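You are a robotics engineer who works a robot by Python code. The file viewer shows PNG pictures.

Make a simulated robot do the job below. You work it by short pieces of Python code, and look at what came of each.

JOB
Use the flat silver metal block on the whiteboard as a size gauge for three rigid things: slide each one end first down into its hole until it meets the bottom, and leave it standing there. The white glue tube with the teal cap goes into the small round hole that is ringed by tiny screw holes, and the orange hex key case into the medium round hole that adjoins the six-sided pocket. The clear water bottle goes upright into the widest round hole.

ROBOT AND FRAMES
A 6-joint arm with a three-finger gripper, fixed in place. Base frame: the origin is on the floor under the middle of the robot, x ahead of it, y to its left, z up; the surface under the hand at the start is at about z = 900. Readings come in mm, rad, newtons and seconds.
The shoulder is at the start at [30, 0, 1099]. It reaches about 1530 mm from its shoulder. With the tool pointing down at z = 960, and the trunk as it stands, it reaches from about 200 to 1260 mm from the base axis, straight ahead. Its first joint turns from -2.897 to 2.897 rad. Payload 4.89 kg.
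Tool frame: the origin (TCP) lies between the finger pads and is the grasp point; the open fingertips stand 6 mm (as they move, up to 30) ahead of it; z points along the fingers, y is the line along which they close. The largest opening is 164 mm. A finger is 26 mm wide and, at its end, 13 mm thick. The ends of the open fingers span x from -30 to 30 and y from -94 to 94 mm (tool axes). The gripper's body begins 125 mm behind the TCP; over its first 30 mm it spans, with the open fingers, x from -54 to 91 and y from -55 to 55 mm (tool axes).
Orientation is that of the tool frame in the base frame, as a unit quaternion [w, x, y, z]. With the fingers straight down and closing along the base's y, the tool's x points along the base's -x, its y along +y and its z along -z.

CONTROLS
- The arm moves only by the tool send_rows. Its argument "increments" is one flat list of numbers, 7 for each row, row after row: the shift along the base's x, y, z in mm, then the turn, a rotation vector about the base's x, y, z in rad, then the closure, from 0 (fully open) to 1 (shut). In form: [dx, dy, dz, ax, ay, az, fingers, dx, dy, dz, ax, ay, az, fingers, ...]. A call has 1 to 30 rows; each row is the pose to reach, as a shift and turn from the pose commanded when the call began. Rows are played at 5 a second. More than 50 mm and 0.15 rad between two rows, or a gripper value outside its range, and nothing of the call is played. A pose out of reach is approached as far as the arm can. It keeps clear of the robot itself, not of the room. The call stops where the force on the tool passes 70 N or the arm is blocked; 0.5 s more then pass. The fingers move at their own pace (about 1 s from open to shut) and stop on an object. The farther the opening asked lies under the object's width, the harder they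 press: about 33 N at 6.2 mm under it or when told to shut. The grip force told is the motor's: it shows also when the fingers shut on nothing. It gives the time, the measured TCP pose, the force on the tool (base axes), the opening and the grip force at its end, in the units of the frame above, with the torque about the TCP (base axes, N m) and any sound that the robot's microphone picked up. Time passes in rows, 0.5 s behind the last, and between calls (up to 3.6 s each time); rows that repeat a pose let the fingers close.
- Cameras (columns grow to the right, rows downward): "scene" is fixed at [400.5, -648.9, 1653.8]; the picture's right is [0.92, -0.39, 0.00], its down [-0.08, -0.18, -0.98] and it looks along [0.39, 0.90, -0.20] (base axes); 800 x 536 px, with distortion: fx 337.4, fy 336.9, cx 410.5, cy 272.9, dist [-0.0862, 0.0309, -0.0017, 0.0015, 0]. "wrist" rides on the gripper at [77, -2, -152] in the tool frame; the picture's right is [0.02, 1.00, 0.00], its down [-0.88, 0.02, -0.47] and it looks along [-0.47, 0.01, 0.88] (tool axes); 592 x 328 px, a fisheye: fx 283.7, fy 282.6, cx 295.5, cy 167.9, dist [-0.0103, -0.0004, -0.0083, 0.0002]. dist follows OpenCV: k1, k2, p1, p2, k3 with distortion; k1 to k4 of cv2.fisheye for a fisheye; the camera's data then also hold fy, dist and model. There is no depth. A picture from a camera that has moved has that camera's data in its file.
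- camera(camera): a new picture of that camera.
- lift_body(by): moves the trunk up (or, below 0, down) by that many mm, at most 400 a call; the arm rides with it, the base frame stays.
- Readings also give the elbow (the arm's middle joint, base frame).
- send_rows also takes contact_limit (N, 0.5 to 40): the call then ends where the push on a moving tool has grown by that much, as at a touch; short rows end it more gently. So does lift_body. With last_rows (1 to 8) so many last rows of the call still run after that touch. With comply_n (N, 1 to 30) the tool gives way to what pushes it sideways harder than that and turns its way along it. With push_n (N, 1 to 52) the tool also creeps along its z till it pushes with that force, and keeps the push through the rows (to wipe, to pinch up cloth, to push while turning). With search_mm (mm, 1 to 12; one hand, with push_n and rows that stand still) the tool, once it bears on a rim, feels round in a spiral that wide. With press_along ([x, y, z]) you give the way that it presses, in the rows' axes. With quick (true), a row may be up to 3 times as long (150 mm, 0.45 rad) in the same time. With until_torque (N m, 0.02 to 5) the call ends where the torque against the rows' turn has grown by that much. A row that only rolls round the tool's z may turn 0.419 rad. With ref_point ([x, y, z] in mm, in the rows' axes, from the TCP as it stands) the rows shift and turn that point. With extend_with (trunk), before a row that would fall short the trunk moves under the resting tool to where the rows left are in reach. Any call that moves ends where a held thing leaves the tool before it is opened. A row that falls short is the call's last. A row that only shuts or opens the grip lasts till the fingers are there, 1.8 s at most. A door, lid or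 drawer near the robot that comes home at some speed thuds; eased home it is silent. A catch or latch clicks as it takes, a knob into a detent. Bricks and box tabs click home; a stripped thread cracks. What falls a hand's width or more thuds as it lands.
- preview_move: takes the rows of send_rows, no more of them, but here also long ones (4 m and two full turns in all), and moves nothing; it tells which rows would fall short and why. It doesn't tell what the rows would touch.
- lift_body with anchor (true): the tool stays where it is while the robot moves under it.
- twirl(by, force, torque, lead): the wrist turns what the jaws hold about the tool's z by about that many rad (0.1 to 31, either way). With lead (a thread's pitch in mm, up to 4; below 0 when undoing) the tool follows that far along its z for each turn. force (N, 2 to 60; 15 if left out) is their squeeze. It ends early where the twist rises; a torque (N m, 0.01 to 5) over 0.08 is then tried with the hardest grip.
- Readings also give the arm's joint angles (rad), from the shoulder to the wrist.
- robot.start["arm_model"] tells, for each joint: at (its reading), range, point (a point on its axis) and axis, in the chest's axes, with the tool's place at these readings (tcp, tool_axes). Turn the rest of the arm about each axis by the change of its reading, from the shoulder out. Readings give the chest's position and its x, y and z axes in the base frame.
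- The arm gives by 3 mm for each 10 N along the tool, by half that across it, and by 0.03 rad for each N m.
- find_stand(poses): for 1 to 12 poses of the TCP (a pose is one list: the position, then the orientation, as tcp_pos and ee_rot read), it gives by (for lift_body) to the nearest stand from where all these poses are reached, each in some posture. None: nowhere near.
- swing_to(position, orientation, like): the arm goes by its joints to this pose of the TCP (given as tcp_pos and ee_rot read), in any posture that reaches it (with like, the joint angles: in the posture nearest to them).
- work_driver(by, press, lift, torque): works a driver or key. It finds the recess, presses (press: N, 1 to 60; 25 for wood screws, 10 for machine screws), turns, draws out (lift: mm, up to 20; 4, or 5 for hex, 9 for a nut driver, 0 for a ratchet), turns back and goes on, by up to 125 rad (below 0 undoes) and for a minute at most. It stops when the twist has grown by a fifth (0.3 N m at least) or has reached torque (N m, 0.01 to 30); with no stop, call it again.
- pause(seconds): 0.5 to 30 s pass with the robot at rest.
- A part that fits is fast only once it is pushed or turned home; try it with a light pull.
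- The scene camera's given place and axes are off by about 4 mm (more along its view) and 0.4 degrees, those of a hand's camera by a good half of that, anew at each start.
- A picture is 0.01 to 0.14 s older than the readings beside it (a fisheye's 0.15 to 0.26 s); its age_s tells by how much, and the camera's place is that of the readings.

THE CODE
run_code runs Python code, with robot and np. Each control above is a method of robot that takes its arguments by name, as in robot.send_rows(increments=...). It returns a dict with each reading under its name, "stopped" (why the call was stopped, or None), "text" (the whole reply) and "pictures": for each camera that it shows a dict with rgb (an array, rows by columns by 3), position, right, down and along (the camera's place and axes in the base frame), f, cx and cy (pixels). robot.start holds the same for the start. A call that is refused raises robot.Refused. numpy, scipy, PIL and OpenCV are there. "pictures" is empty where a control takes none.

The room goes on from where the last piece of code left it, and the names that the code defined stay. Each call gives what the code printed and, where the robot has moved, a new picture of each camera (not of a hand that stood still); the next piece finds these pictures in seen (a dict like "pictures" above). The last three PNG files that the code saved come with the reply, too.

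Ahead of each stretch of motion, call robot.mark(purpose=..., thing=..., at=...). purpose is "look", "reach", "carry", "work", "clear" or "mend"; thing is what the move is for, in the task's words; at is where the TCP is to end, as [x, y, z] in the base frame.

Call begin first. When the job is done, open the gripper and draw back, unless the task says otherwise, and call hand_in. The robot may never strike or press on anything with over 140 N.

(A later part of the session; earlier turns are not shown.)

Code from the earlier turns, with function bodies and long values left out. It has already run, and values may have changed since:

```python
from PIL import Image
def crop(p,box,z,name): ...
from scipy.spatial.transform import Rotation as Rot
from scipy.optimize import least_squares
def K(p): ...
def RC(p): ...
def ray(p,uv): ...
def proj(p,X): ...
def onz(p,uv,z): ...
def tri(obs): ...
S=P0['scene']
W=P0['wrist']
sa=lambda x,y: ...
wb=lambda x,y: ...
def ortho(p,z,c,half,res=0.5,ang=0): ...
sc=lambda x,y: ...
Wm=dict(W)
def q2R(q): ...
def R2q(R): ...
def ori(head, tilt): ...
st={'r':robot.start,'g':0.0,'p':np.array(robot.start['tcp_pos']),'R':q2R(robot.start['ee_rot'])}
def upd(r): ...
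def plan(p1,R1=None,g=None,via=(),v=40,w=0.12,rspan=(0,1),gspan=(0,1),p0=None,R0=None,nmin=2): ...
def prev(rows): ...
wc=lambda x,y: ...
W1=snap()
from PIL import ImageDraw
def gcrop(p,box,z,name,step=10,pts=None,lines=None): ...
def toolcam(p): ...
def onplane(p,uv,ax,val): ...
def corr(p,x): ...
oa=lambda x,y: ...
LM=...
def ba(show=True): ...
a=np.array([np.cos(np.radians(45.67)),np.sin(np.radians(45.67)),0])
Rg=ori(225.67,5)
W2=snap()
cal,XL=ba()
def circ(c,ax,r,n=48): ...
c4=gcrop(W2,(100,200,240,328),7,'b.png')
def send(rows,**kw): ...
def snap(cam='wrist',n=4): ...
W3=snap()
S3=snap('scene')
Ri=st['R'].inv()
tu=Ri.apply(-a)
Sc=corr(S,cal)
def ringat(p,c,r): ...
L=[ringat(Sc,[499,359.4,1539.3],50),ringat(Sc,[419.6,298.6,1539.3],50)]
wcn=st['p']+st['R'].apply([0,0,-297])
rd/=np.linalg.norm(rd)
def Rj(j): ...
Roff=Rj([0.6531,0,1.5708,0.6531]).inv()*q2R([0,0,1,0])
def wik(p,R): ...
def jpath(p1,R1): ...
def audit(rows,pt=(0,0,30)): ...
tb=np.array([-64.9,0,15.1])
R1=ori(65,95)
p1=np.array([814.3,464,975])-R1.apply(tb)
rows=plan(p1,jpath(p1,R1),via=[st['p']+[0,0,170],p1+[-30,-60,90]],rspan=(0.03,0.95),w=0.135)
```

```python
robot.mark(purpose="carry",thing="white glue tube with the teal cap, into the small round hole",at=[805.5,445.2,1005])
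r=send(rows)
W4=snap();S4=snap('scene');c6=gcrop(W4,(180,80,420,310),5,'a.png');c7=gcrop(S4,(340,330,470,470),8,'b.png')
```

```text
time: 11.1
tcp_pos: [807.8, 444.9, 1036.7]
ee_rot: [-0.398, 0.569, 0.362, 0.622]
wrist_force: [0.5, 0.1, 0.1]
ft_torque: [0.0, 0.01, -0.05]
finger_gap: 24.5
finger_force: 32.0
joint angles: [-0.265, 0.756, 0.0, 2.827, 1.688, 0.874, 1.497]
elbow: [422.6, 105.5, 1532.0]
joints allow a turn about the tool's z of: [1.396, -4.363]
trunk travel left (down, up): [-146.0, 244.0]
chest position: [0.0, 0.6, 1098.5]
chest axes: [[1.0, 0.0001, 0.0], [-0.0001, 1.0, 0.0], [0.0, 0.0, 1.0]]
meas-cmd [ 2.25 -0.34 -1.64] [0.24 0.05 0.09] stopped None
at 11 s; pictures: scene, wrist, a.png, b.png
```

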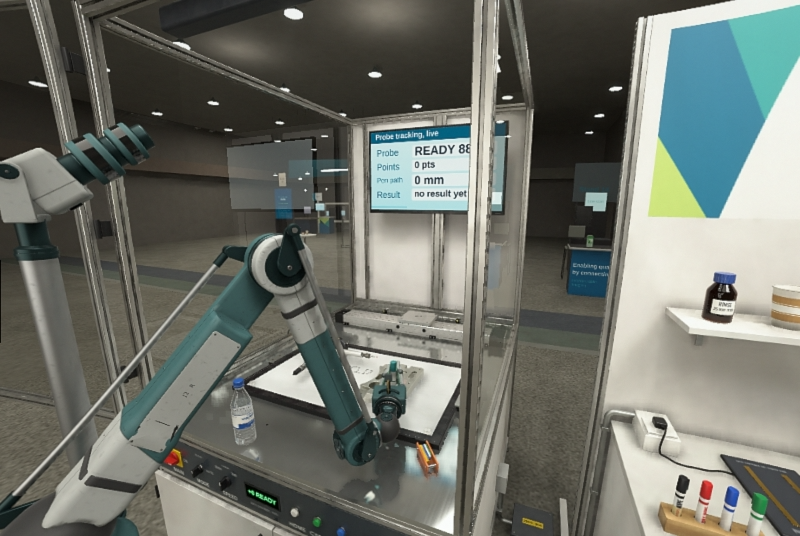

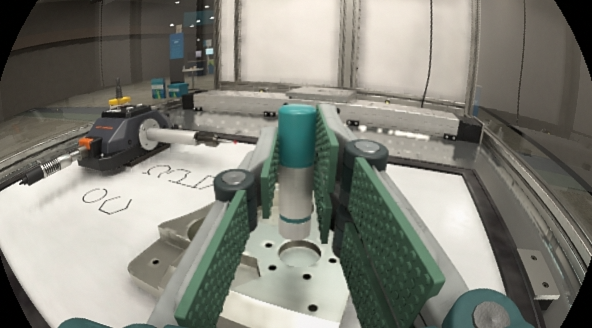

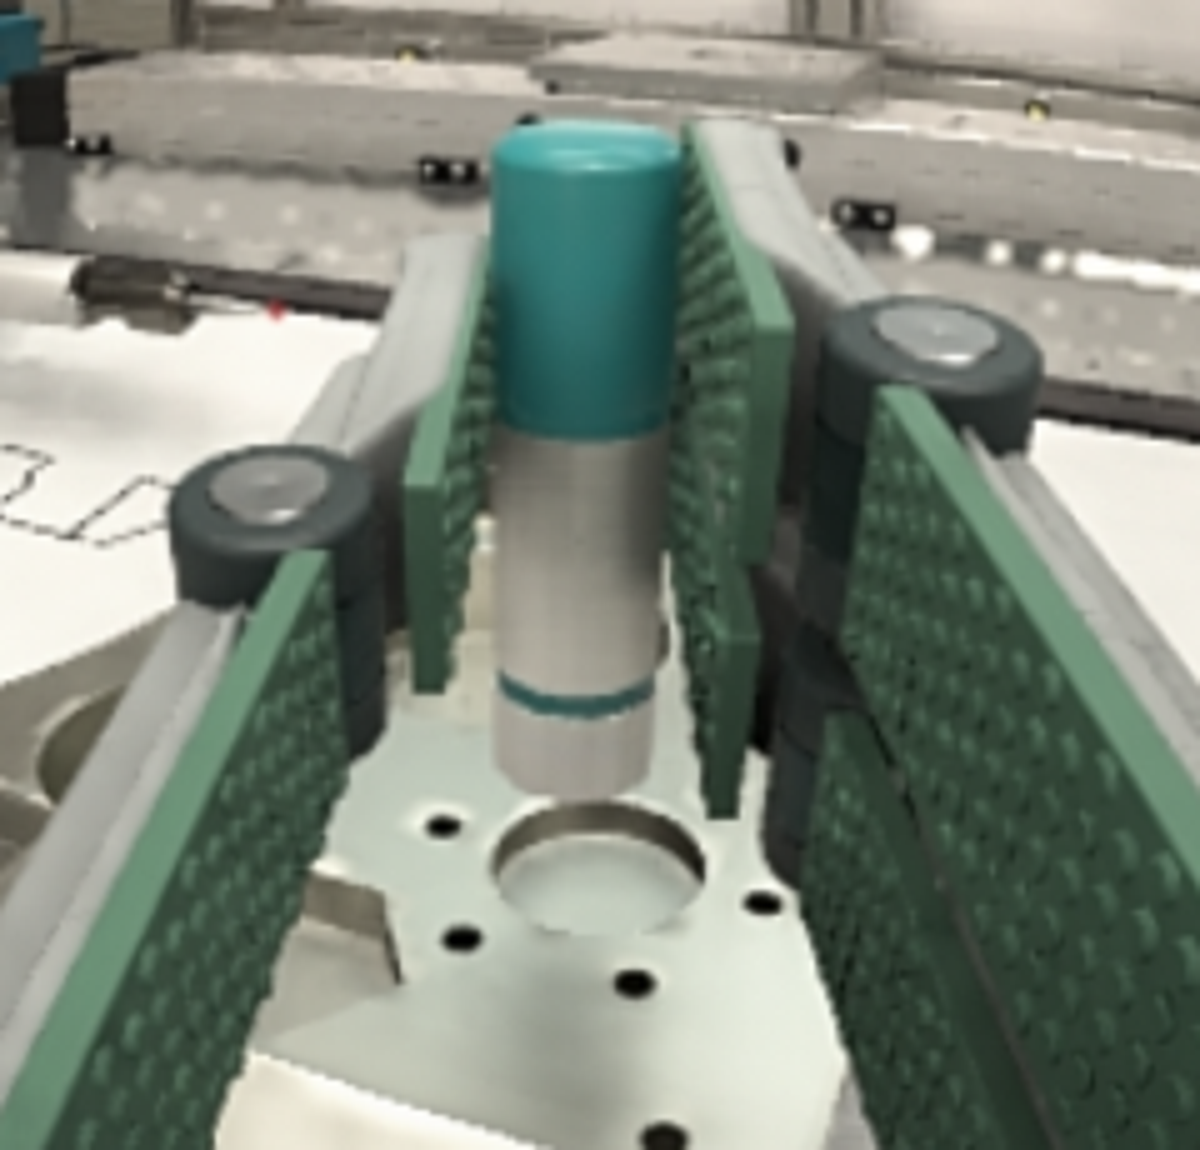

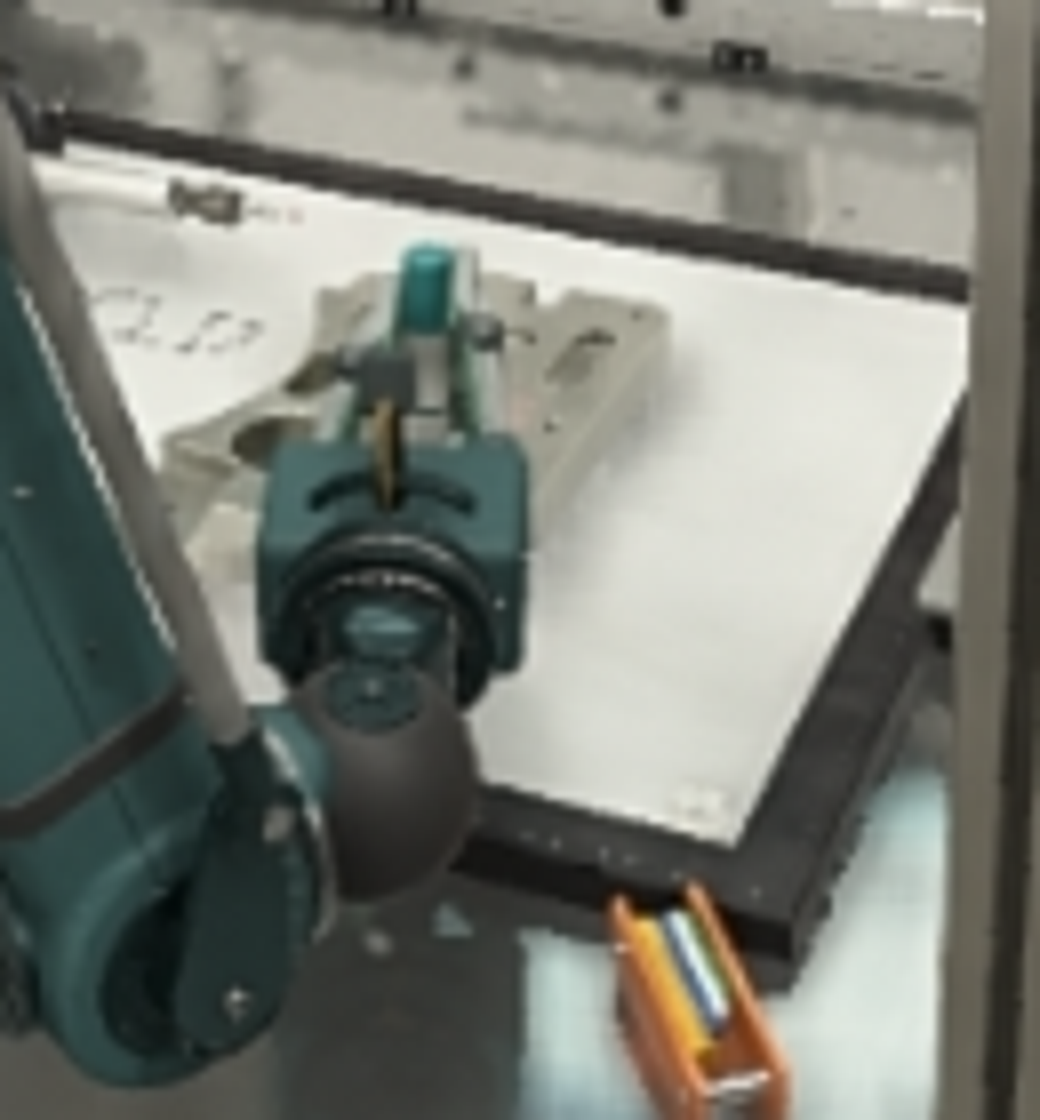

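```python
LM['s1']=[(W,oa(483,745)),(W4,c6(442,826))]
LM['s2']=[(W,oa(457,839)),(W4,c6(461,938))]
LM['s3']=[(W,oa(525,906)),(W4,c6(634,983))]
LM['s4']=[(W,oa(618,881)),(W4,c6(762,903))]
LM['s5']=[(W,oa(490,1004)),(W4,c6(664,1139)),(S,sa(980,492))]
LM['s6']=[(W,oa(116,674)),(W4,(155.2,261.3))]
LM['cap']=LM['cap'][1:]
for p in (W,Wm,W1,W2): p['tcp']=p['position']-p['R'].apply([77,-1.5,-152.3])
cal,XL=ba()
Wc=corr(W4,cal)
zt=np.mean([XL['s%d'%i][2] for i in range(1,6)])
def fitc(p,uvs,z):
    P=onz(p,uvs,z)[:,:2];o=least_squares(lambda v:np.linalg.norm(P-v[:2],axis=1)-v[2],[*P.mean(0),20]);return o.x,np.abs(o.fun).max()
h=fitc(Wc,[c6(*q) for q in [(491,865),(515,824),(560,803),(600,799),(650,809),(690,838),(706,872),(672,922),(600,938),(530,922)]],zt);print(zt,h)
foot=W4['tcp']+W4['R'].apply(tb);ax=W4['R'].apply(tu);print(W4['tcp'],W4['est'],foot,ax*100)
gcrop(W4,(240,90,360,290),6,'a.png',lines=[proj(Wc,circ(foot+s*ax,ax,12.1)) for s in (0,15,56,94)]+[proj(Wc,circ([*h[0][:2],zt-d],[0,0,1],h[0][2])) for d in (0,7)])
```

```text
wrist [ 0.03 -1.26 -1.27] [-0.11  0.16 -0.03] scene [-0.94  0.59 -0.87] [ 0.16  0.24 -0.54] tips [ 3.11 26.08 29.5   0.66] rms 0.5828133348290431
wbc [839.99 199.55 917.21] [np.float64(0.5), np.float64(0.5), np.float64(0.7)]
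cs1 [774.37 165.05 915.89] [np.float64(0.7), np.float64(0.2)]
cs2 [764.2   86.42 917.42] [np.float64(0.0), np.float64(0.0)]
cc1 [764.34  75.5  932.45] [np.float64(0.4), np.float64(0.2)]
cc2 [792.58  72.18 933.45] [np.float64(0.5), np.float64(0.2)]
cc3 [810.72 172.04 926.88] [np.float64(1.0), np.float64(0.5), np.float64(0.4)]
cc4 [779.3  176.29 927.51] [np.float64(0.2), np.float64(0.2), np.float64(0.3)]
cap [610.37 114.17 912.67] [np.float64(0.3), np.float64(0.2)]
ring [638.93 143.19 914.09] [np.float64(0.9), np.float64(0.5), np.float64(0.5)]
big [831.93 546.48 949.26] [np.float64(0.1), np.float64(0.1)]
med [756.61 524.96 950.33] [np.float64(0.2), np.float64(0.1)]
med2 [850.3  619.1  950.96] [np.float64(0.1), np.float64(0.0)]
small [816.9  466.12 949.08] [np.float64(0.2), np.float64(0.1)]
s1 [801.32 488.66 943.38] [np.float64(0.0), np.float64(0.0)]
s2 [793.81 460.08 943.37] [np.float64(0.1), np.float64(0.0)]
s3 [814.12 439.44 943.87] [np.float64(0.1), np.float64(0.0)]
s4 [841.32 446.76 944.55] [np.float64(0.1), np.float64(0.0)]
s5 [803.47 409.35 944.15] [np.float64(0.2), np.float64(0.1), np.float64(1.2)]
s6 [698.06 515.62 929.06] [np.float64(0.2), np.float64(0.1)]
943.8627357601529 (array([821.57, 467.7 ,  18.35]), np.float64(0.5780682285483749))
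[ 807.13  446.02 1037.49] [ 806.23  445.14 1037.85] [815.78 465.06 974.22] [  0.15  -0.57 100.  ]
at 11 s; pictures: a.png
```

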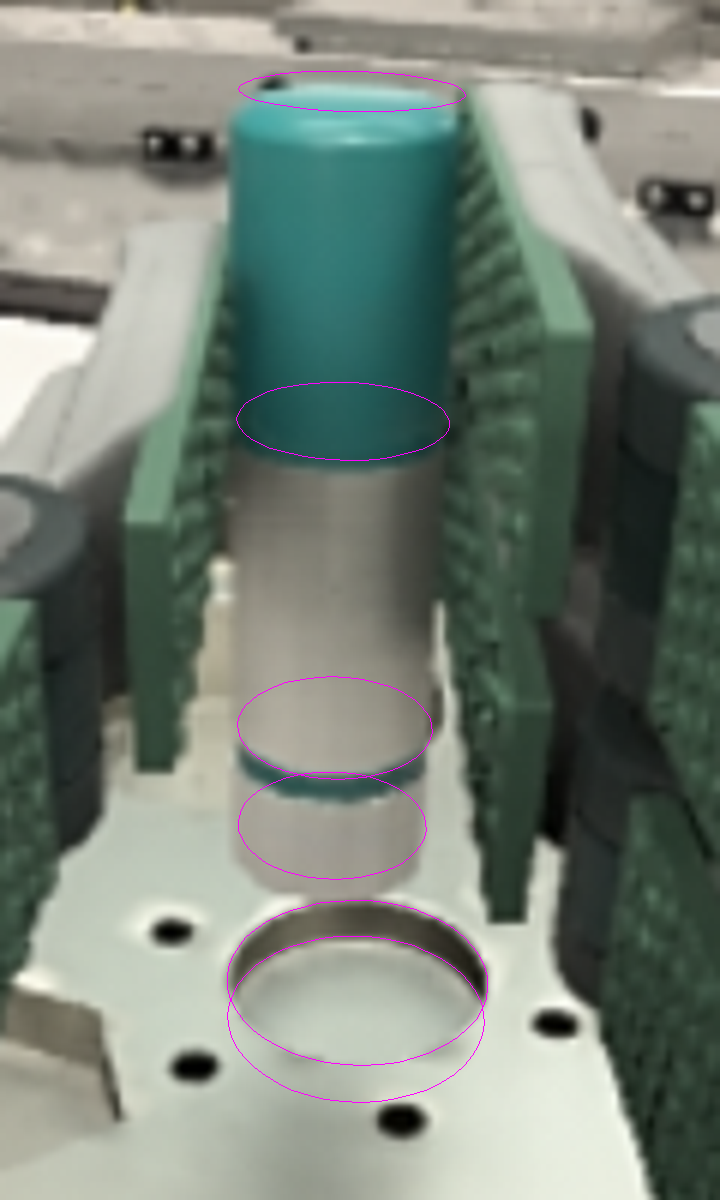

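```python
def descend(dxy,fast,total,step=1.0,v=5,rv=(0,0,0)):
    p0=st['p'];R1=Rot.from_rotvec(rv)*st['R']
    rows=list(plan(p0+[*dxy,-fast],R1,via=[p0+[*dxy,-fast*.4]],v=v))
    z=-fast
    while z>-total and len(rows)<30:
        z-=step;r=rows[-1].copy();r[2]=z;rows.append(r)
    return np.array(rows)
rows=descend([6,1.5],29,42,1.1,rv=(-0.004,0,0));prev(rows)
robot.mark(purpose="carry",thing="white glue tube with the teal cap, into the small round hole",at=[812.5,447,1002])
r=send(rows,contact_limit=3)
W5=snap();S5=snap('scene');c8=gcrop(W5,(180,80,420,310),5,'a.png');gcrop(S5,(320,350,470,490),7,'b.png')
```

```text
20 every row is in reach
time: 15.1
tcp_pos: [811.5, 447.4, 1000.7]
ee_rot: [-0.397, 0.571, 0.364, 0.62]
wrist_force: [0.1, 0.5, 0.8]
ft_torque: [0.02, -0.03, -0.02]
finger_gap: 24.5
finger_force: 31.5
joint angles: [-0.265, 0.82, 0.0, 2.869, 1.681, 0.876, 1.503]
elbow: [449.9, 113.1, 1501.2]
joints allow a turn about the tool's z of: [1.396, -4.363]
trunk travel left (down, up): [-146.0, 244.0]
chest position: [0.0, 0.6, 1098.4]
chest axes: [[1.0, 0.0, 0.0], [0.0, 1.0, 0.0], [0.0, 0.0, 1.0]]
stopped in row 18: the force on the tool changed by as much as was asked; the commanded pose now lies on the row's line, as far along as the tool got
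meas-cmd [-0.73  0.76  5.05] [-0.01  0.17  0.12] stopped stopped in row 18: the force on the tool changed by as much as was asked; the commanded pose now lies on the row's line, as far along as the tool got
at 15 s; pictures: scene, wrist, a.png, b.png
```

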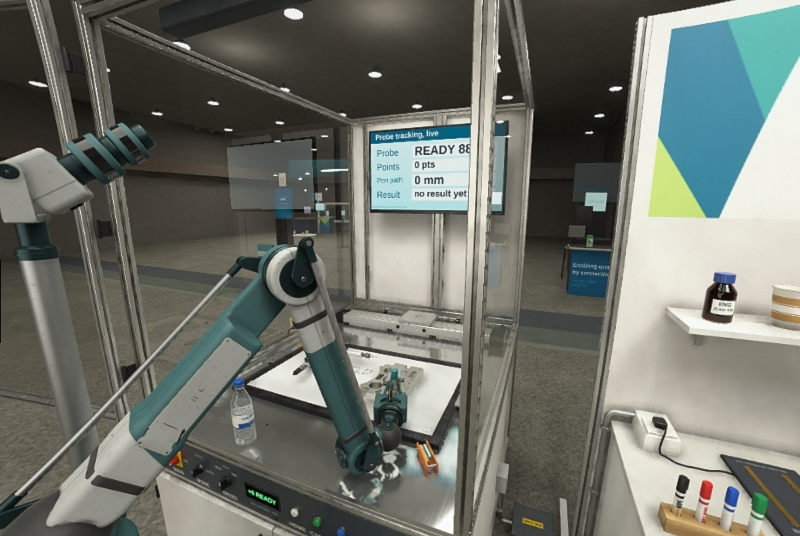

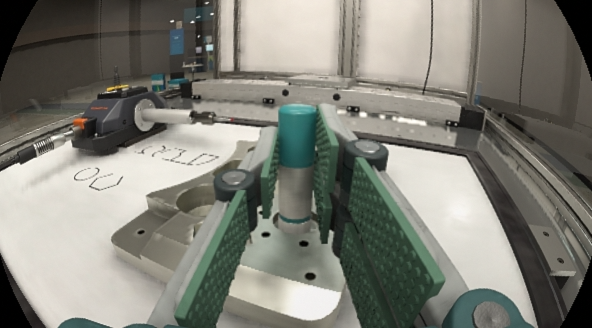

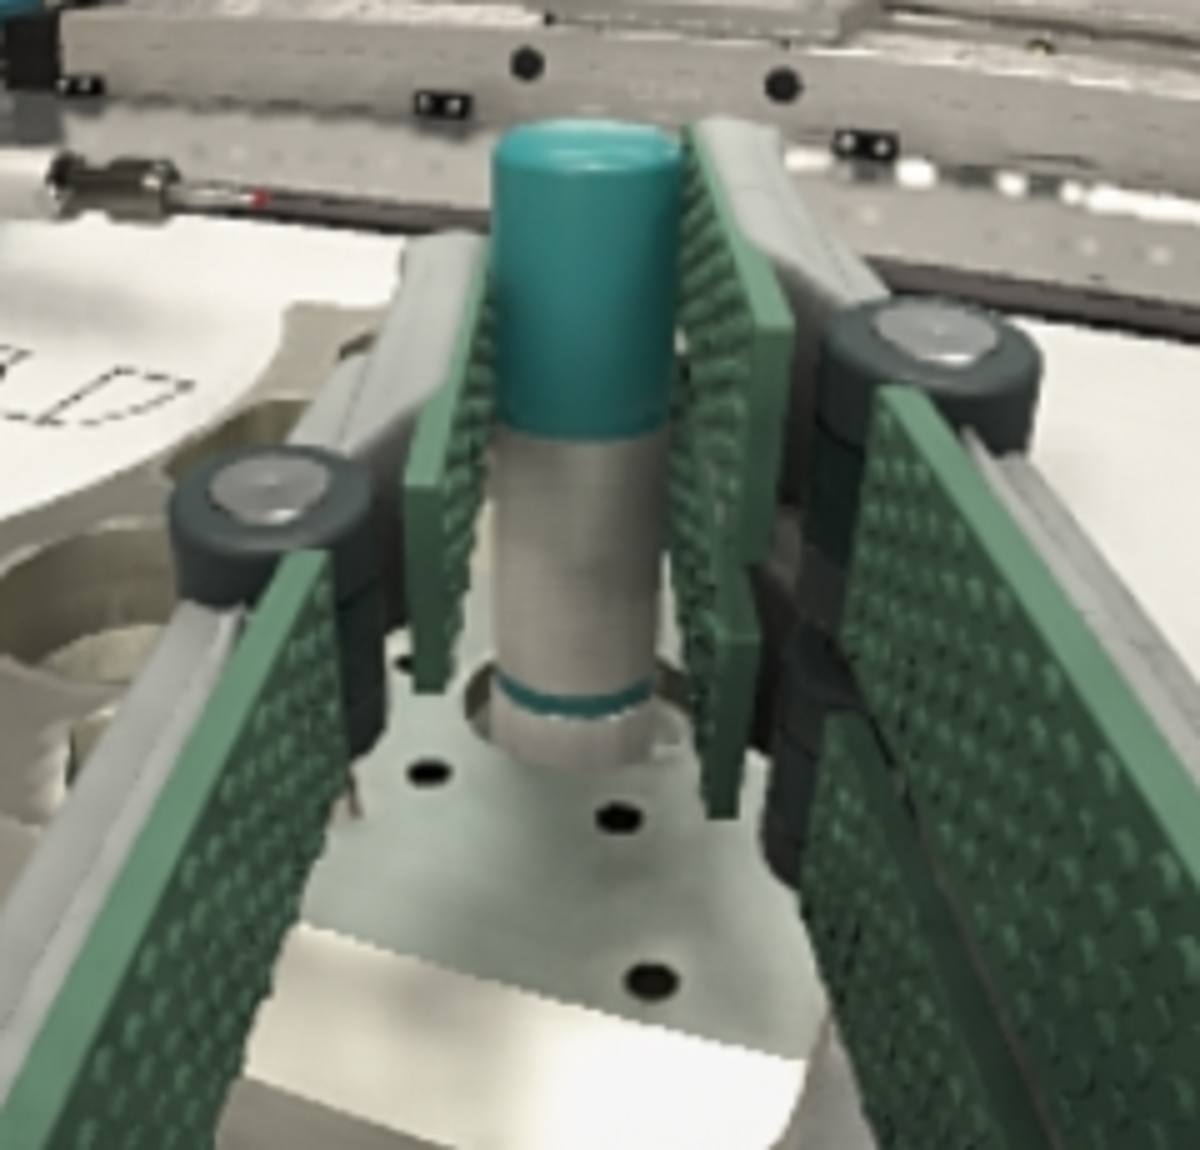

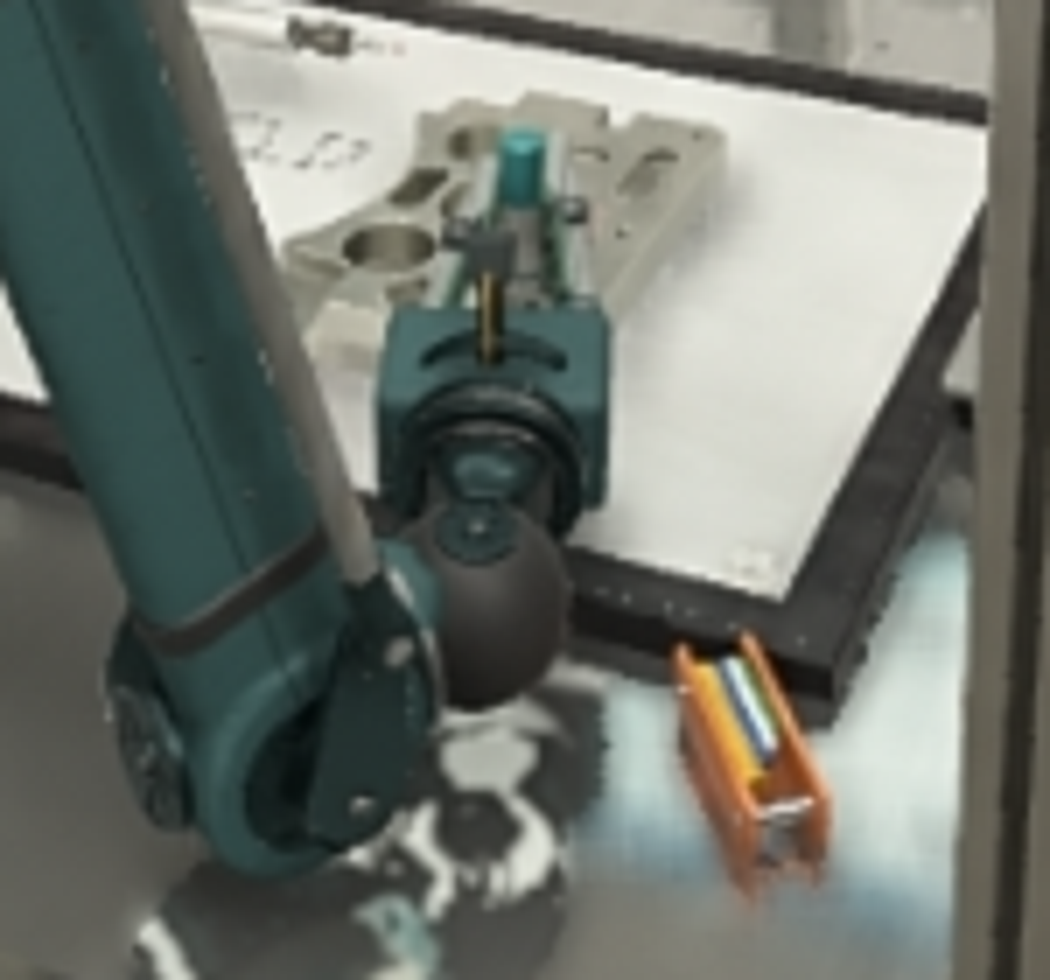

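```python
LM['s2'].append((W5,c8(428,772)));LM['s3'].append((W5,c8(618,818)));LM['s5'].append((W5,c8(651,982)))
LM['cs2'].append((W2,c4(335,335)));LM['cc1'].append((W2,c4(222,345)));LM['cc2'].append((W2,c4(120,422)));LM['cc3'].append((W2,c4(768,815)))
for k in ('big','med','med2','small'): LM.pop(k)
cal,XL=ba()
def gortho(p,z,c,half,res,name,step=20,lines=()):
    im=Image.fromarray(ortho(corr(p,cal),z,c,half,res));d=ImageDraw.Draw(im);n=im.width
    f=lambda x,y:((x-c[0])/res+n/2-.5,(c[1]-y)/res+n/2-.5)
    for x in range(int((c[0]-half)//step+1)*step,int(c[0]+half),step):
        d.text((f(x,0)[0]-8,2),str(x),fill=(255,0,0))
        for y in range(int((c[1]-half)//step+1)*step,int(c[1]+half),step):
            u,v=f(x,y);d.ellipse([u-1,v-1,u+1,v+1],fill=(255,0,0));d.text((2,v-5),str(y),fill=(255,0,0))
    for L in lines: d.line([f(*q[:2]) for q in L],fill=(255,0,255))
    im.save(name)
gortho(Wm,917,(810,100),150,.3,'a.png');gortho(W1,917,(810,100),250,.5,'b.png',50);gortho(S5,917,(810,100),150,.3,'c.png')
```

```text
wrist [-0.1  -1.38 -1.42] [-0.15  0.2  -0.05] scene [-0.14 -0.08 -0.65] [ 0.04  0.08 -0.32] tips [ 3.   26.01 29.5   0.67] rms 3.211656787501074
wbc [840.26 199.84 916.57] [np.float64(0.5), np.float64(0.5), np.float64(0.7)]
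cs1 [774.57 165.27 915.4 ] [np.float64(0.7), np.float64(0.2)]
cs2 [767.97  84.27 912.48] [np.float64(0.2), np.float64(2.3), np.float64(1.0)]
cc1 [768.05  72.86 926.58] [np.float64(0.3), np.float64(2.8), np.float64(1.2)]
cc2 [799.21  68.57 925.85] [np.float64(0.4), np.float64(3.3), np.float64(0.7)]
cc3 [812.65 173.62 923.19] [np.float64(1.8), np.float64(0.5), np.float64(0.3), np.float64(16.0)]
cc4 [779.56 176.52 926.87] [np.float64(0.1), np.float64(0.1), np.float64(0.2)]
cap [610.26 114.12 913.03] [np.float64(0.3), np.float64(0.2)]
ring [638.97 143.35 913.85] [np.float64(1.0), np.float64(0.5), np.float64(0.6)]
s1 [801.58 489.22 942.87] [np.float64(0.0), np.float64(0.0)]
s2 [793.18 460.04 943.89] [np.float64(0.2), np.float64(0.9), np.float64(0.5)]
s3 [813.17 439.47 944.38] [np.float64(0.1), np.float64(1.2), np.float64(0.6)]
s4 [841.77 447.3  943.89] [np.float64(0.0), np.float64(0.0)]
s5 [802.65 409.78 943.95] [np.float64(0.1), np.float64(1.6), np.float64(1.2), np.float64(0.5)]
s6 [698.07 516.13 928.63] [np.float64(0.2), np.float64(0.1)]
at 15 s; pictures: a.png, b.png, c.png
```

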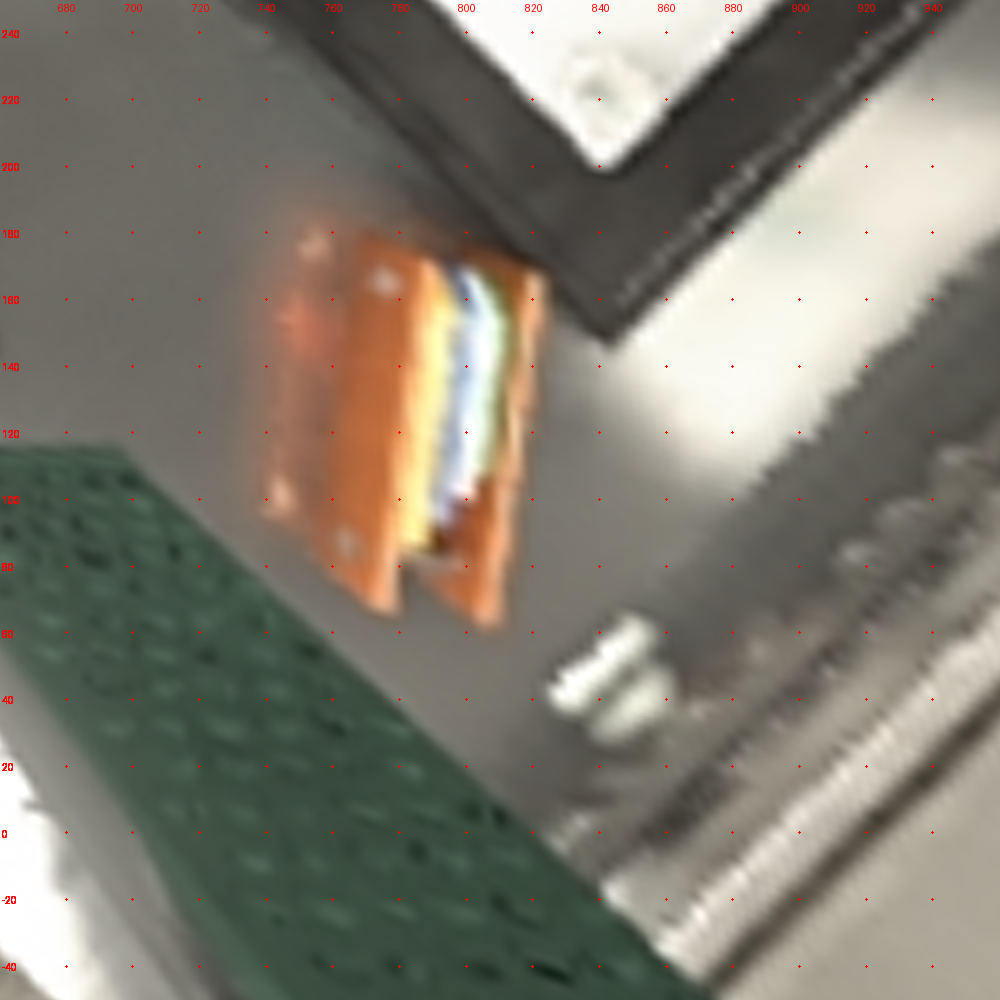

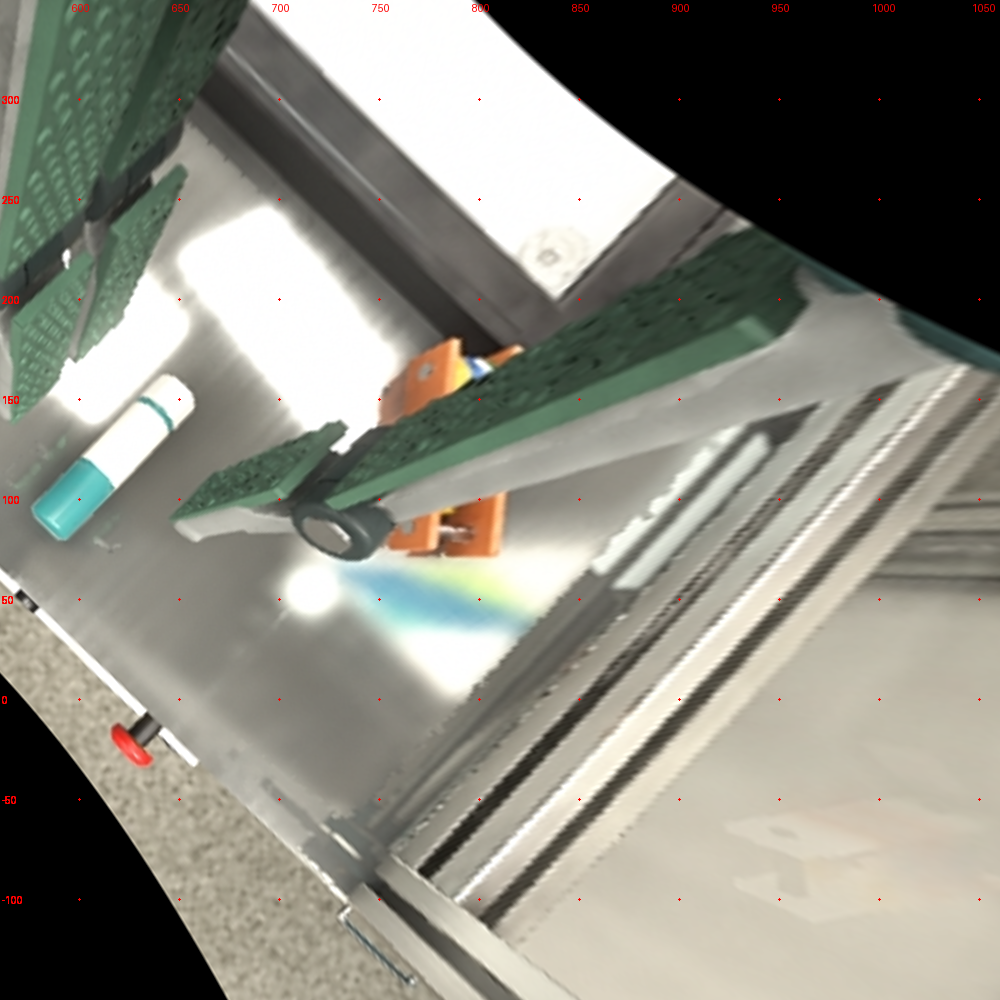

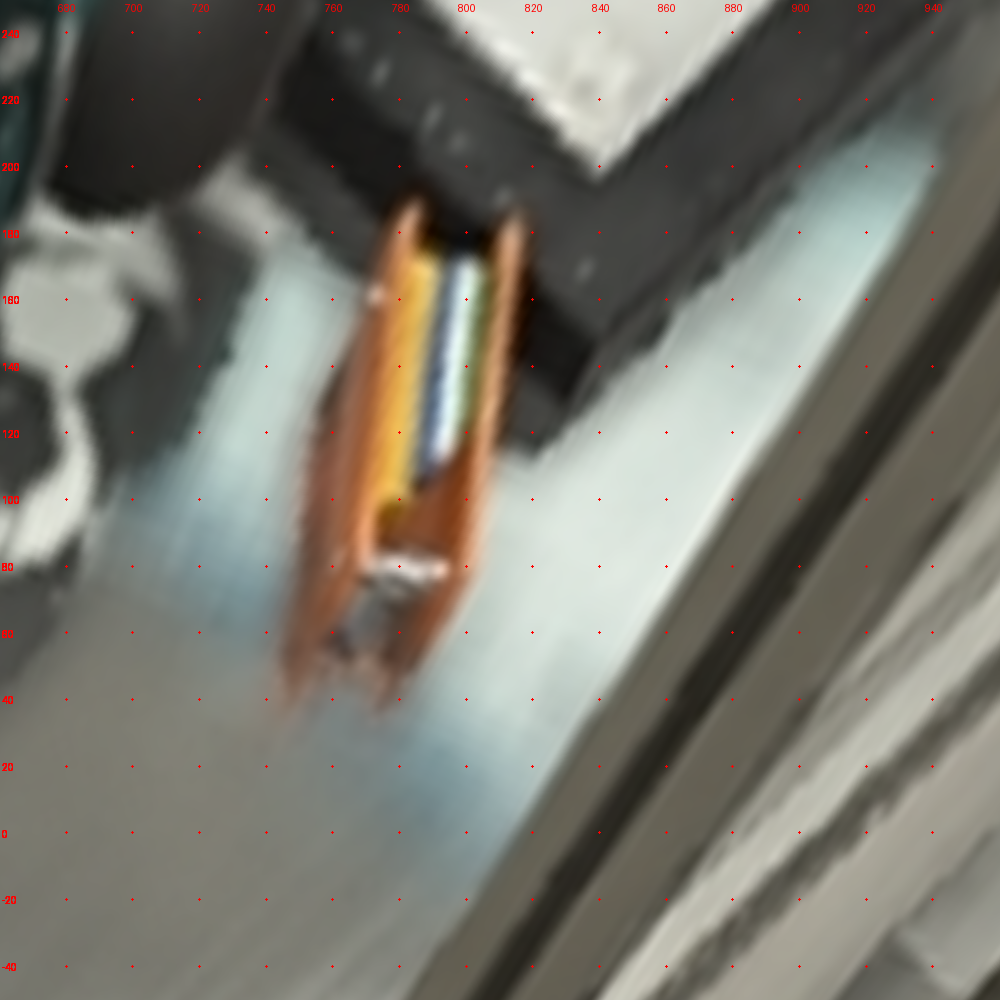

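```python
o=LM['cc3'].pop();LM['cc4'].append(o)
cal,XL=ba(False)
st['p']=np.array([812,447,1000.8])
u=np.array([np.cos(np.radians(65)),np.sin(np.radians(65)),0])
p1=st['p']-50*u+[0,0,55]
g0=st['g'];st['g']=0.62
rows=np.vstack([[0,0,0,0,0,0,0.8],[0,0,0,0,0,0,0.62],plan(p1,v=20)]);st['g']=g0
prev(rows)
robot.mark(purpose="clear",thing="white glue tube with the teal cap",at=[float(x) for x in p1])
r=send(rows)
W6=snap();c9=gcrop(W6,(140,80,420,290),5,'a.png')
```

```text
8 every row is in reach
time: 18.2
tcp_pos: [791.1, 401.4, 1056.0]
ee_rot: [-0.396, 0.572, 0.364, 0.62]
wrist_force: [0.2, -1.2, -0.2]
ft_torque: [-0.02, -0.03, 0.0]
finger_gap: 62.1
finger_force: 0.1
joint angles: [-0.206, 0.698, 0.0, 2.829, 1.674, 0.934, 1.511]
elbow: [402.4, 77.4, 1553.3]
joints allow a turn about the tool's z of: [1.396, -4.363]
trunk travel left (down, up): [-146.0, 244.0]
chest position: [0.0, 0.6, 1098.4]
chest axes: [[1.0, 0.0, 0.0], [0.0, 1.0, 0.0], [0.0, 0.0, 1.0]]
meas-cmd [ 0.23 -0.28  0.2 ] [-0.11  0.03 -0.11] stopped None
at 18 s; pictures: scene, wrist, a.png
```

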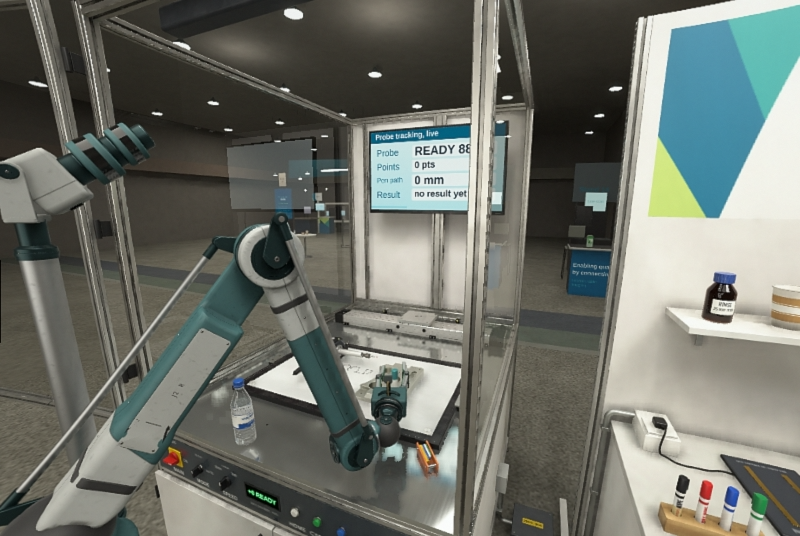

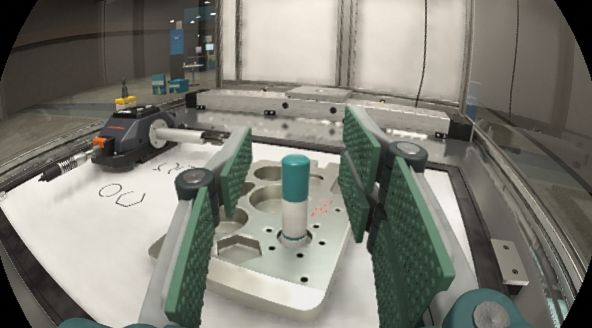

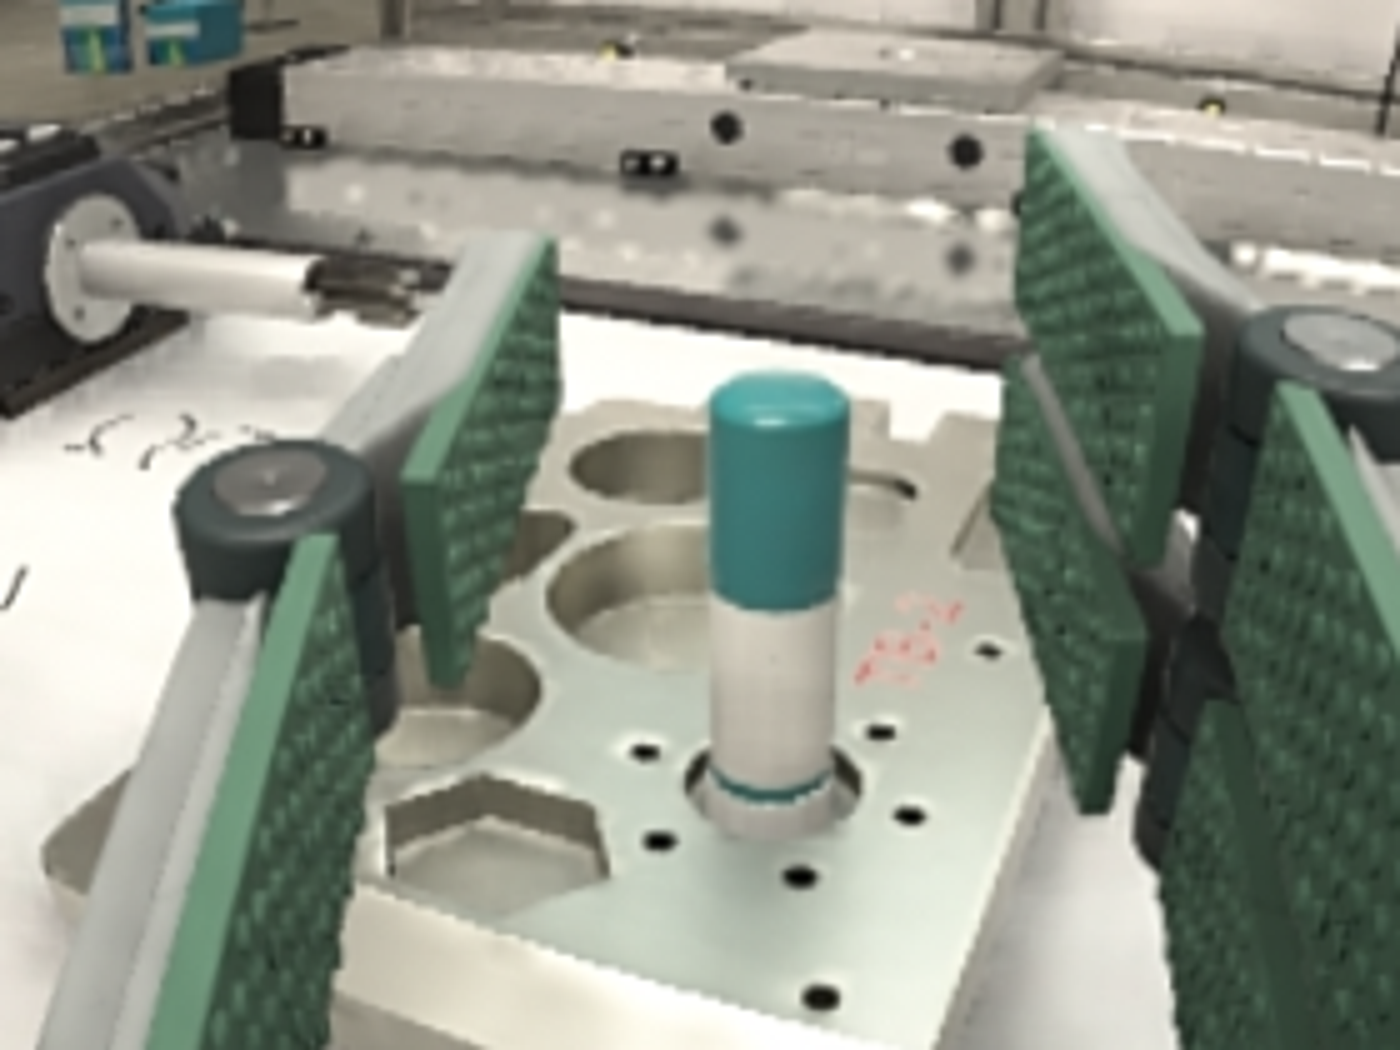

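```python
for k,q in dict(s1=(645,751),s2=(659,841),s3=(800,877),s4=(909,816),s5=(821,998)).items(): LM[k].append((W6,c9(*q)))
LM['s7']=[(W,oa(644,789)),(W6,c9(880,732))];LM['s8']=[(W,oa(774,727)),(W6,c9(987,651))]
cal,XL=ba()
zt=np.mean([XL['s%d'%i][2] for i in (1,2,3,4,5,7,8)]);print(zt)
print('big',fitc(corr(W6,cal),[c9(*q) for q in [(700,522),(640,528),(585,550),(547,598),(570,640),(630,665),(690,670)]],zt),fitc(corr(W,cal),[oa(*q) for q in [(600,428),(680,458),(722,548),(685,635),(610,668),(512,466)]],zt))
print('med',fitc(corr(W6,cal),[c9(*q) for q in [(405,626),(490,638),(530,662),(541,690),(515,732),(460,758),(400,767)]],zt),fitc(corr(W,cal),[oa(*q) for q in [(352,527),(420,555),(446,618),(420,683),(360,709),(292,552)]],zt))
b=np.array([np.cos(np.radians(82)),np.sin(np.radians(82)),0])
Rc=ori(262,-8);pc=np.array([781,73,915])+31*b-Rc.apply([0,0,20]);print(pc)
p1=pc+[0,0,60]
rows=plan(p1,jpath(p1,Rc),0.62,via=[[740,380,1100],[720,230,1070]],w=0.135)
audit(rows);prev(rows)
```

```text
wrist [-0.13 -0.99 -1.73] [-0.04  0.21 -0.02] scene [ 0.15  0.33 -0.62] [ 0.02  0.01 -0.27] tips [ 2.71 25.72 29.5   0.67] rms 1.2965028027040073
wbc [839.64 199.32 917.73] [np.float64(0.5), np.float64(0.5), np.float64(0.8)]
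cs1 [773.98 164.82 916.68] [np.float64(0.7), np.float64(0.2)]
cs2 [767.14  84.04 913.88] [np.float64(0.2), np.float64(2.3), np.float64(0.8)]
cc1 [767.22  72.64 927.96] [np.float64(0.3), np.float64(2.9), np.float64(1.0)]
cc2 [798.38  68.49 927.13] [np.float64(0.5), np.float64(3.3), np.float64(0.8)]
cc3 [810.65 171.86 927.25] [np.float64(1.0), np.float64(0.6), np.float64(0.4)]
cc4 [780.39 175.46 926.59] [np.float64(0.0), np.float64(1.0), np.float64(0.7), np.float64(3.5)]
cap [610.27 114.09 913.44] [np.float64(0.2), np.float64(0.2)]
ring [638.73 143.01 914.93] [np.float64(1.1), np.float64(0.5), np.float64(0.5)]
s1 [801.03 488.26 943.8 ] [np.float64(0.1), np.float64(0.3), np.float64(0.4)]
s2 [792.95 459.34 944.22] [np.float64(0.2), np.float64(0.8), np.float64(0.5), np.float64(0.0)]
s3 [813.11 438.83 944.59] [np.float64(0.1), np.float64(0.9), np.float64(0.9), np.float64(0.1)]
s4 [840.97 446.37 944.68] [np.float64(0.1), np.float64(0.2), np.float64(0.2)]
s5 [802.8  409.21 944.03] [np.float64(0.1), np.float64(1.1), np.float64(1.3), np.float64(1.0), np.float64(0.3)]
s6 [697.9  515.35 928.92] [np.float64(0.2), np.float64(0.1)]
s7 [849.42 474.64 944.61] [np.float64(0.1), np.float64(0.0)]
s8 [888.54 493.43 944.66] [np.float64(0.0), np.float64(0.0)]
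944.370205423715
big (array([837.21, 548.16,  38.12]), np.float64(0.8592397125630526)) (array([836.16, 548.14,  36.8 ]), np.float64(0.14737432122455374))
med (array([759.3 , 528.69,  29.17]), np.float64(0.9373897743224795)) (array([761.24, 526.82,  27.87]), np.float64(0.18403039248288522))
[784.93 100.94 934.81]
[ 790.  401. 1057.] pt [ 802.  428. 1059.] wrist [ 666.  132. 1035.] wall 223 270 bottle 503 [12. 95. 54. 85.]
[ 786.  399. 1060.] pt [ 798.  426. 1061.] wrist [ 666.  128. 1048.] wall 220 279 bottle 505 [11. 93. 55. 81.]
[ 781.  396. 1064.] pt [ 793.  423. 1064.] wrist [ 666.  122. 1064.] wall 216 290 bottle 509 [11. 90. 56. 75.]
[ 776.  391. 1067.] pt [ 788.  419. 1066.] wrist [ 665.  116. 1080.] wall 212 300 bottle 512 [10. 87. 58. 70.]
[ 772.  386. 1070.] pt [ 783.  414. 1067.] wrist [ 665.  110. 1097.] wall 208 308 bottle 516 [10. 84. 59. 64.]
[ 768.  380. 1072.] pt [ 778.  408. 1068.] wrist [ 665.  104. 1113.] wall 204 315 bottle 520 [ 9. 81. 61. 58.]
[ 764.  373. 1074.] pt [ 774.  401. 1068.] wrist [ 666.   98. 1128.] wall 199 321 bottle 524 [ 9. 78. 62. 53.]
[ 760.  366. 1075.] pt [ 770.  394. 1068.] wrist [ 666.   93. 1144.] wall 195 325 bottle 528 [ 8. 75. 64. 47.]
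[ 757.  358. 1076.] pt [ 766.  385. 1068.] wrist [ 667.   87. 1159.] wall 190 327 bottle 532 [ 8. 72. 65. 41.]
[ 754.  349. 1076.] pt [ 763.  376. 1067.] wrist [ 668.   82. 1174.] wall 186 327 bottle 537 [ 7. 69. 66. 35.]
[ 751.  339. 1076.] pt [ 760.  366. 1065.] wrist [ 670.   77. 1189.] wall 181 325 bottle 541 [ 7. 66. 68. 29.]
[ 749.  329. 1076.] pt [ 757.  355. 1063.] wrist [ 671.   72. 1203.] wall 177 321 bottle 545 [ 6. 63. 69. 23.]
[ 747.  318. 1074.] pt [ 755.  343. 1060.] wrist [ 673.   68. 1216.] wall 172 315 bottle 550 [ 6. 60. 70. 16.]
[ 746.  307. 1073.] pt [ 753.  331. 1057.] wrist [ 676.   64. 1229.] wall 168 307 bottle 554 [ 6. 56. 72. 10.]
[ 745.  294. 1071.] pt [ 751.  318. 1053.] wrist [ 679.   60. 1241.] wall 163 296 bottle 559 [ 5. 53. 73.  4.]
[ 744.  282. 1068.] pt [ 750.  304. 1049.] wrist [ 682.   57. 1252.] wall 158 284 bottle 564 [ 5. 50. 74. -2.]
[ 744.  269. 1065.] pt [ 750.  290. 1045.] wrist [ 686.   54. 1262.] wall 154 269 bottle 568 [ 5. 47. 75. -8.]
[ 744.  255. 1061.] pt [ 750.  275. 1040.] wrist [ 691.   52. 1271.] wall 149 254 bottle 573 [  4.  43.  76. -15.]
[ 745.  241. 1057.] pt [ 750.  260. 1034.] wrist [ 696.   51. 1279.] wall 144 236 bottle 578 [  4.  40.  78. -21.]
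[ 747.  226. 1052.] pt [ 751.  244. 1029.] wrist [ 702.   50. 1286.] wall 139 217 bottle 583 [  4.  36.  79. -27.]
[ 749.  212. 1047.] pt [ 753.  228. 1022.] wrist [ 708.   49. 1292.] wall 134 198 bottle 588 [  4.  33.  80. -34.]
[ 752.  196. 1041.] pt [ 756.  211. 1015.] wrist [ 715.   49. 1296.] wall 129 177 bottle 594 [  4.  29.  81. -40.]
[ 755.  181. 1035.] pt [ 759.  194. 1008.] wrist [ 724.   50. 1299.] wall 124 156 bottle 600 [  4.  26.  82. -46.]
[ 760.  165. 1028.] pt [ 762.  177. 1000.] wrist [ 733.   51. 1301.] wall 118 134 bottle 606 [  4.  22.  83. -52.]
[ 765.  149. 1020.] pt [767. 159. 992.] wrist [ 743.   52. 1300.] wall 112 112 bottle 612 [  4.  19.  84. -59.]
[ 771.  133. 1012.] pt [772. 141. 984.] wrist [ 754.   54. 1298.] wall 106 90 bottle 620 [  4.  15.  86. -65.]
[ 777.  117. 1004.] pt [778. 123. 975.] wrist [ 766.   57. 1295.] wall 99 68 bottle 628 [  4.  11.  87. -71.]
[783. 105. 997.] pt [784. 110. 968.] wrist [ 776.   59. 1291.] wall 94 52 bottle 634 [  4.   9.  88. -76.]
[785. 101. 995.] pt [786. 105. 965.] wrist [ 779.   60. 1289.] wall 92 47 bottle 636 [  5.   8.  88. -78.]
29 would fall short: row 26, 27, 28, 29 (row 26: joint 3 at its end (1 is at the shoulder); short by 10.0 mm and 3.142 rad; another posture of the arm reaches the last pose; with extend_with the robot looks for a place from which the rows are in reach)
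at 18 s; pictures: scene, wrist
```

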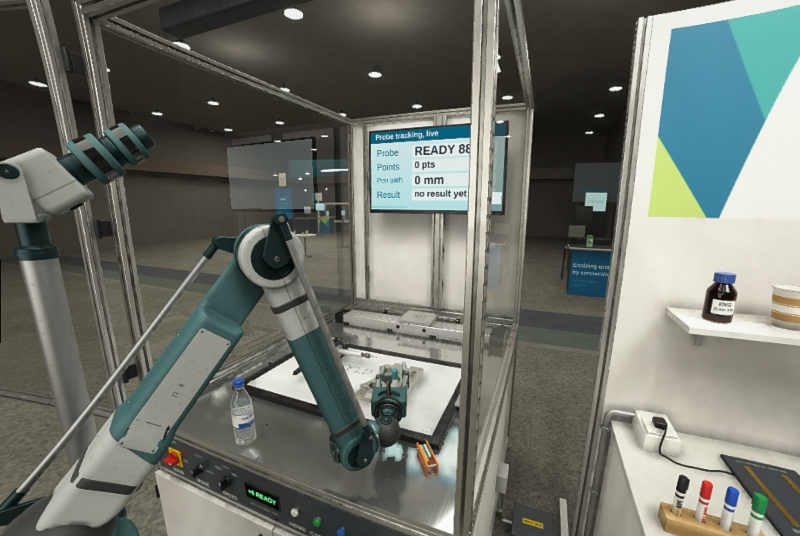

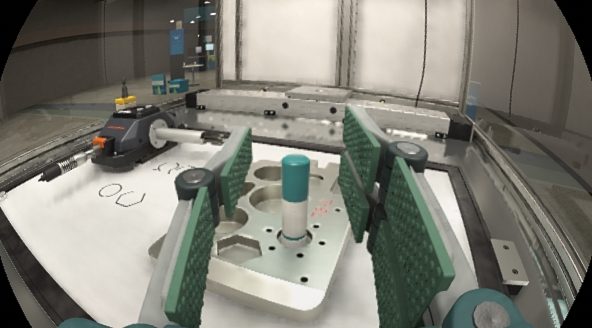

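```python
def unwrap(rows):
    rows=rows.copy()
    for i in range(1,len(rows)):
        v=rows[i,3:6]
        if np.linalg.norm(v-rows[i-1,3:6])>2: rows[i,3:6]=v*(1-2*np.pi/np.linalg.norm(v))
    return rows
Rc=ori(262,-6);pc=np.array([781,73,915])+32*b-Rc.apply([0,0,19]);p1=pc+[0,0,55]
rows=unwrap(plan(p1,jpath(p1,Rc),0.62,via=[[740,380,1100],[720,230,1070]],w=0.135))
print(np.linalg.norm(np.diff(rows[:,3:6],axis=0),axis=1).max())
t=prev(rows)
if 'every row' in t['text']:
    robot.mark(purpose="reach",thing="orange hex key case",at=[float(x) for x in pc])
    r=send(rows)
    W7=snap();c10=gcrop(W7,(200,70,400,260),6,'a.png')
```

```text
0.17636488295100525
30 every row is in reach
time: 24.6
tcp_pos: [786.2, 99.8, 991.1]
ee_rot: [0.04, -0.657, 0.752, 0.032]
wrist_force: [-0.4, 0.6, 0.7]
ft_torque: [-0.05, -0.03, 0.01]
finger_gap: 62.1
finger_force: 0.0
joint angles: [-0.094, 0.414, 0.0, 2.279, 0.101, 1.545, -1.344]
elbow: [269.1, 23.2, 1640.6]
joints allow a turn about the tool's z of: [4.363, -1.571]
trunk travel left (down, up): [-146.0, 244.0]
chest position: [-0.1, 0.7, 1098.4]
chest axes: [[1.0, 0.0, 0.0001], [0.0, 1.0, -0.0001], [-0.0001, 0.0001, 1.0]]
meas-cmd [ 1.02 -2.92  2.2 ] [-0.17 -0.23  0.27] stopped None
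at 25 s; pictures: scene, wrist, a.png
```

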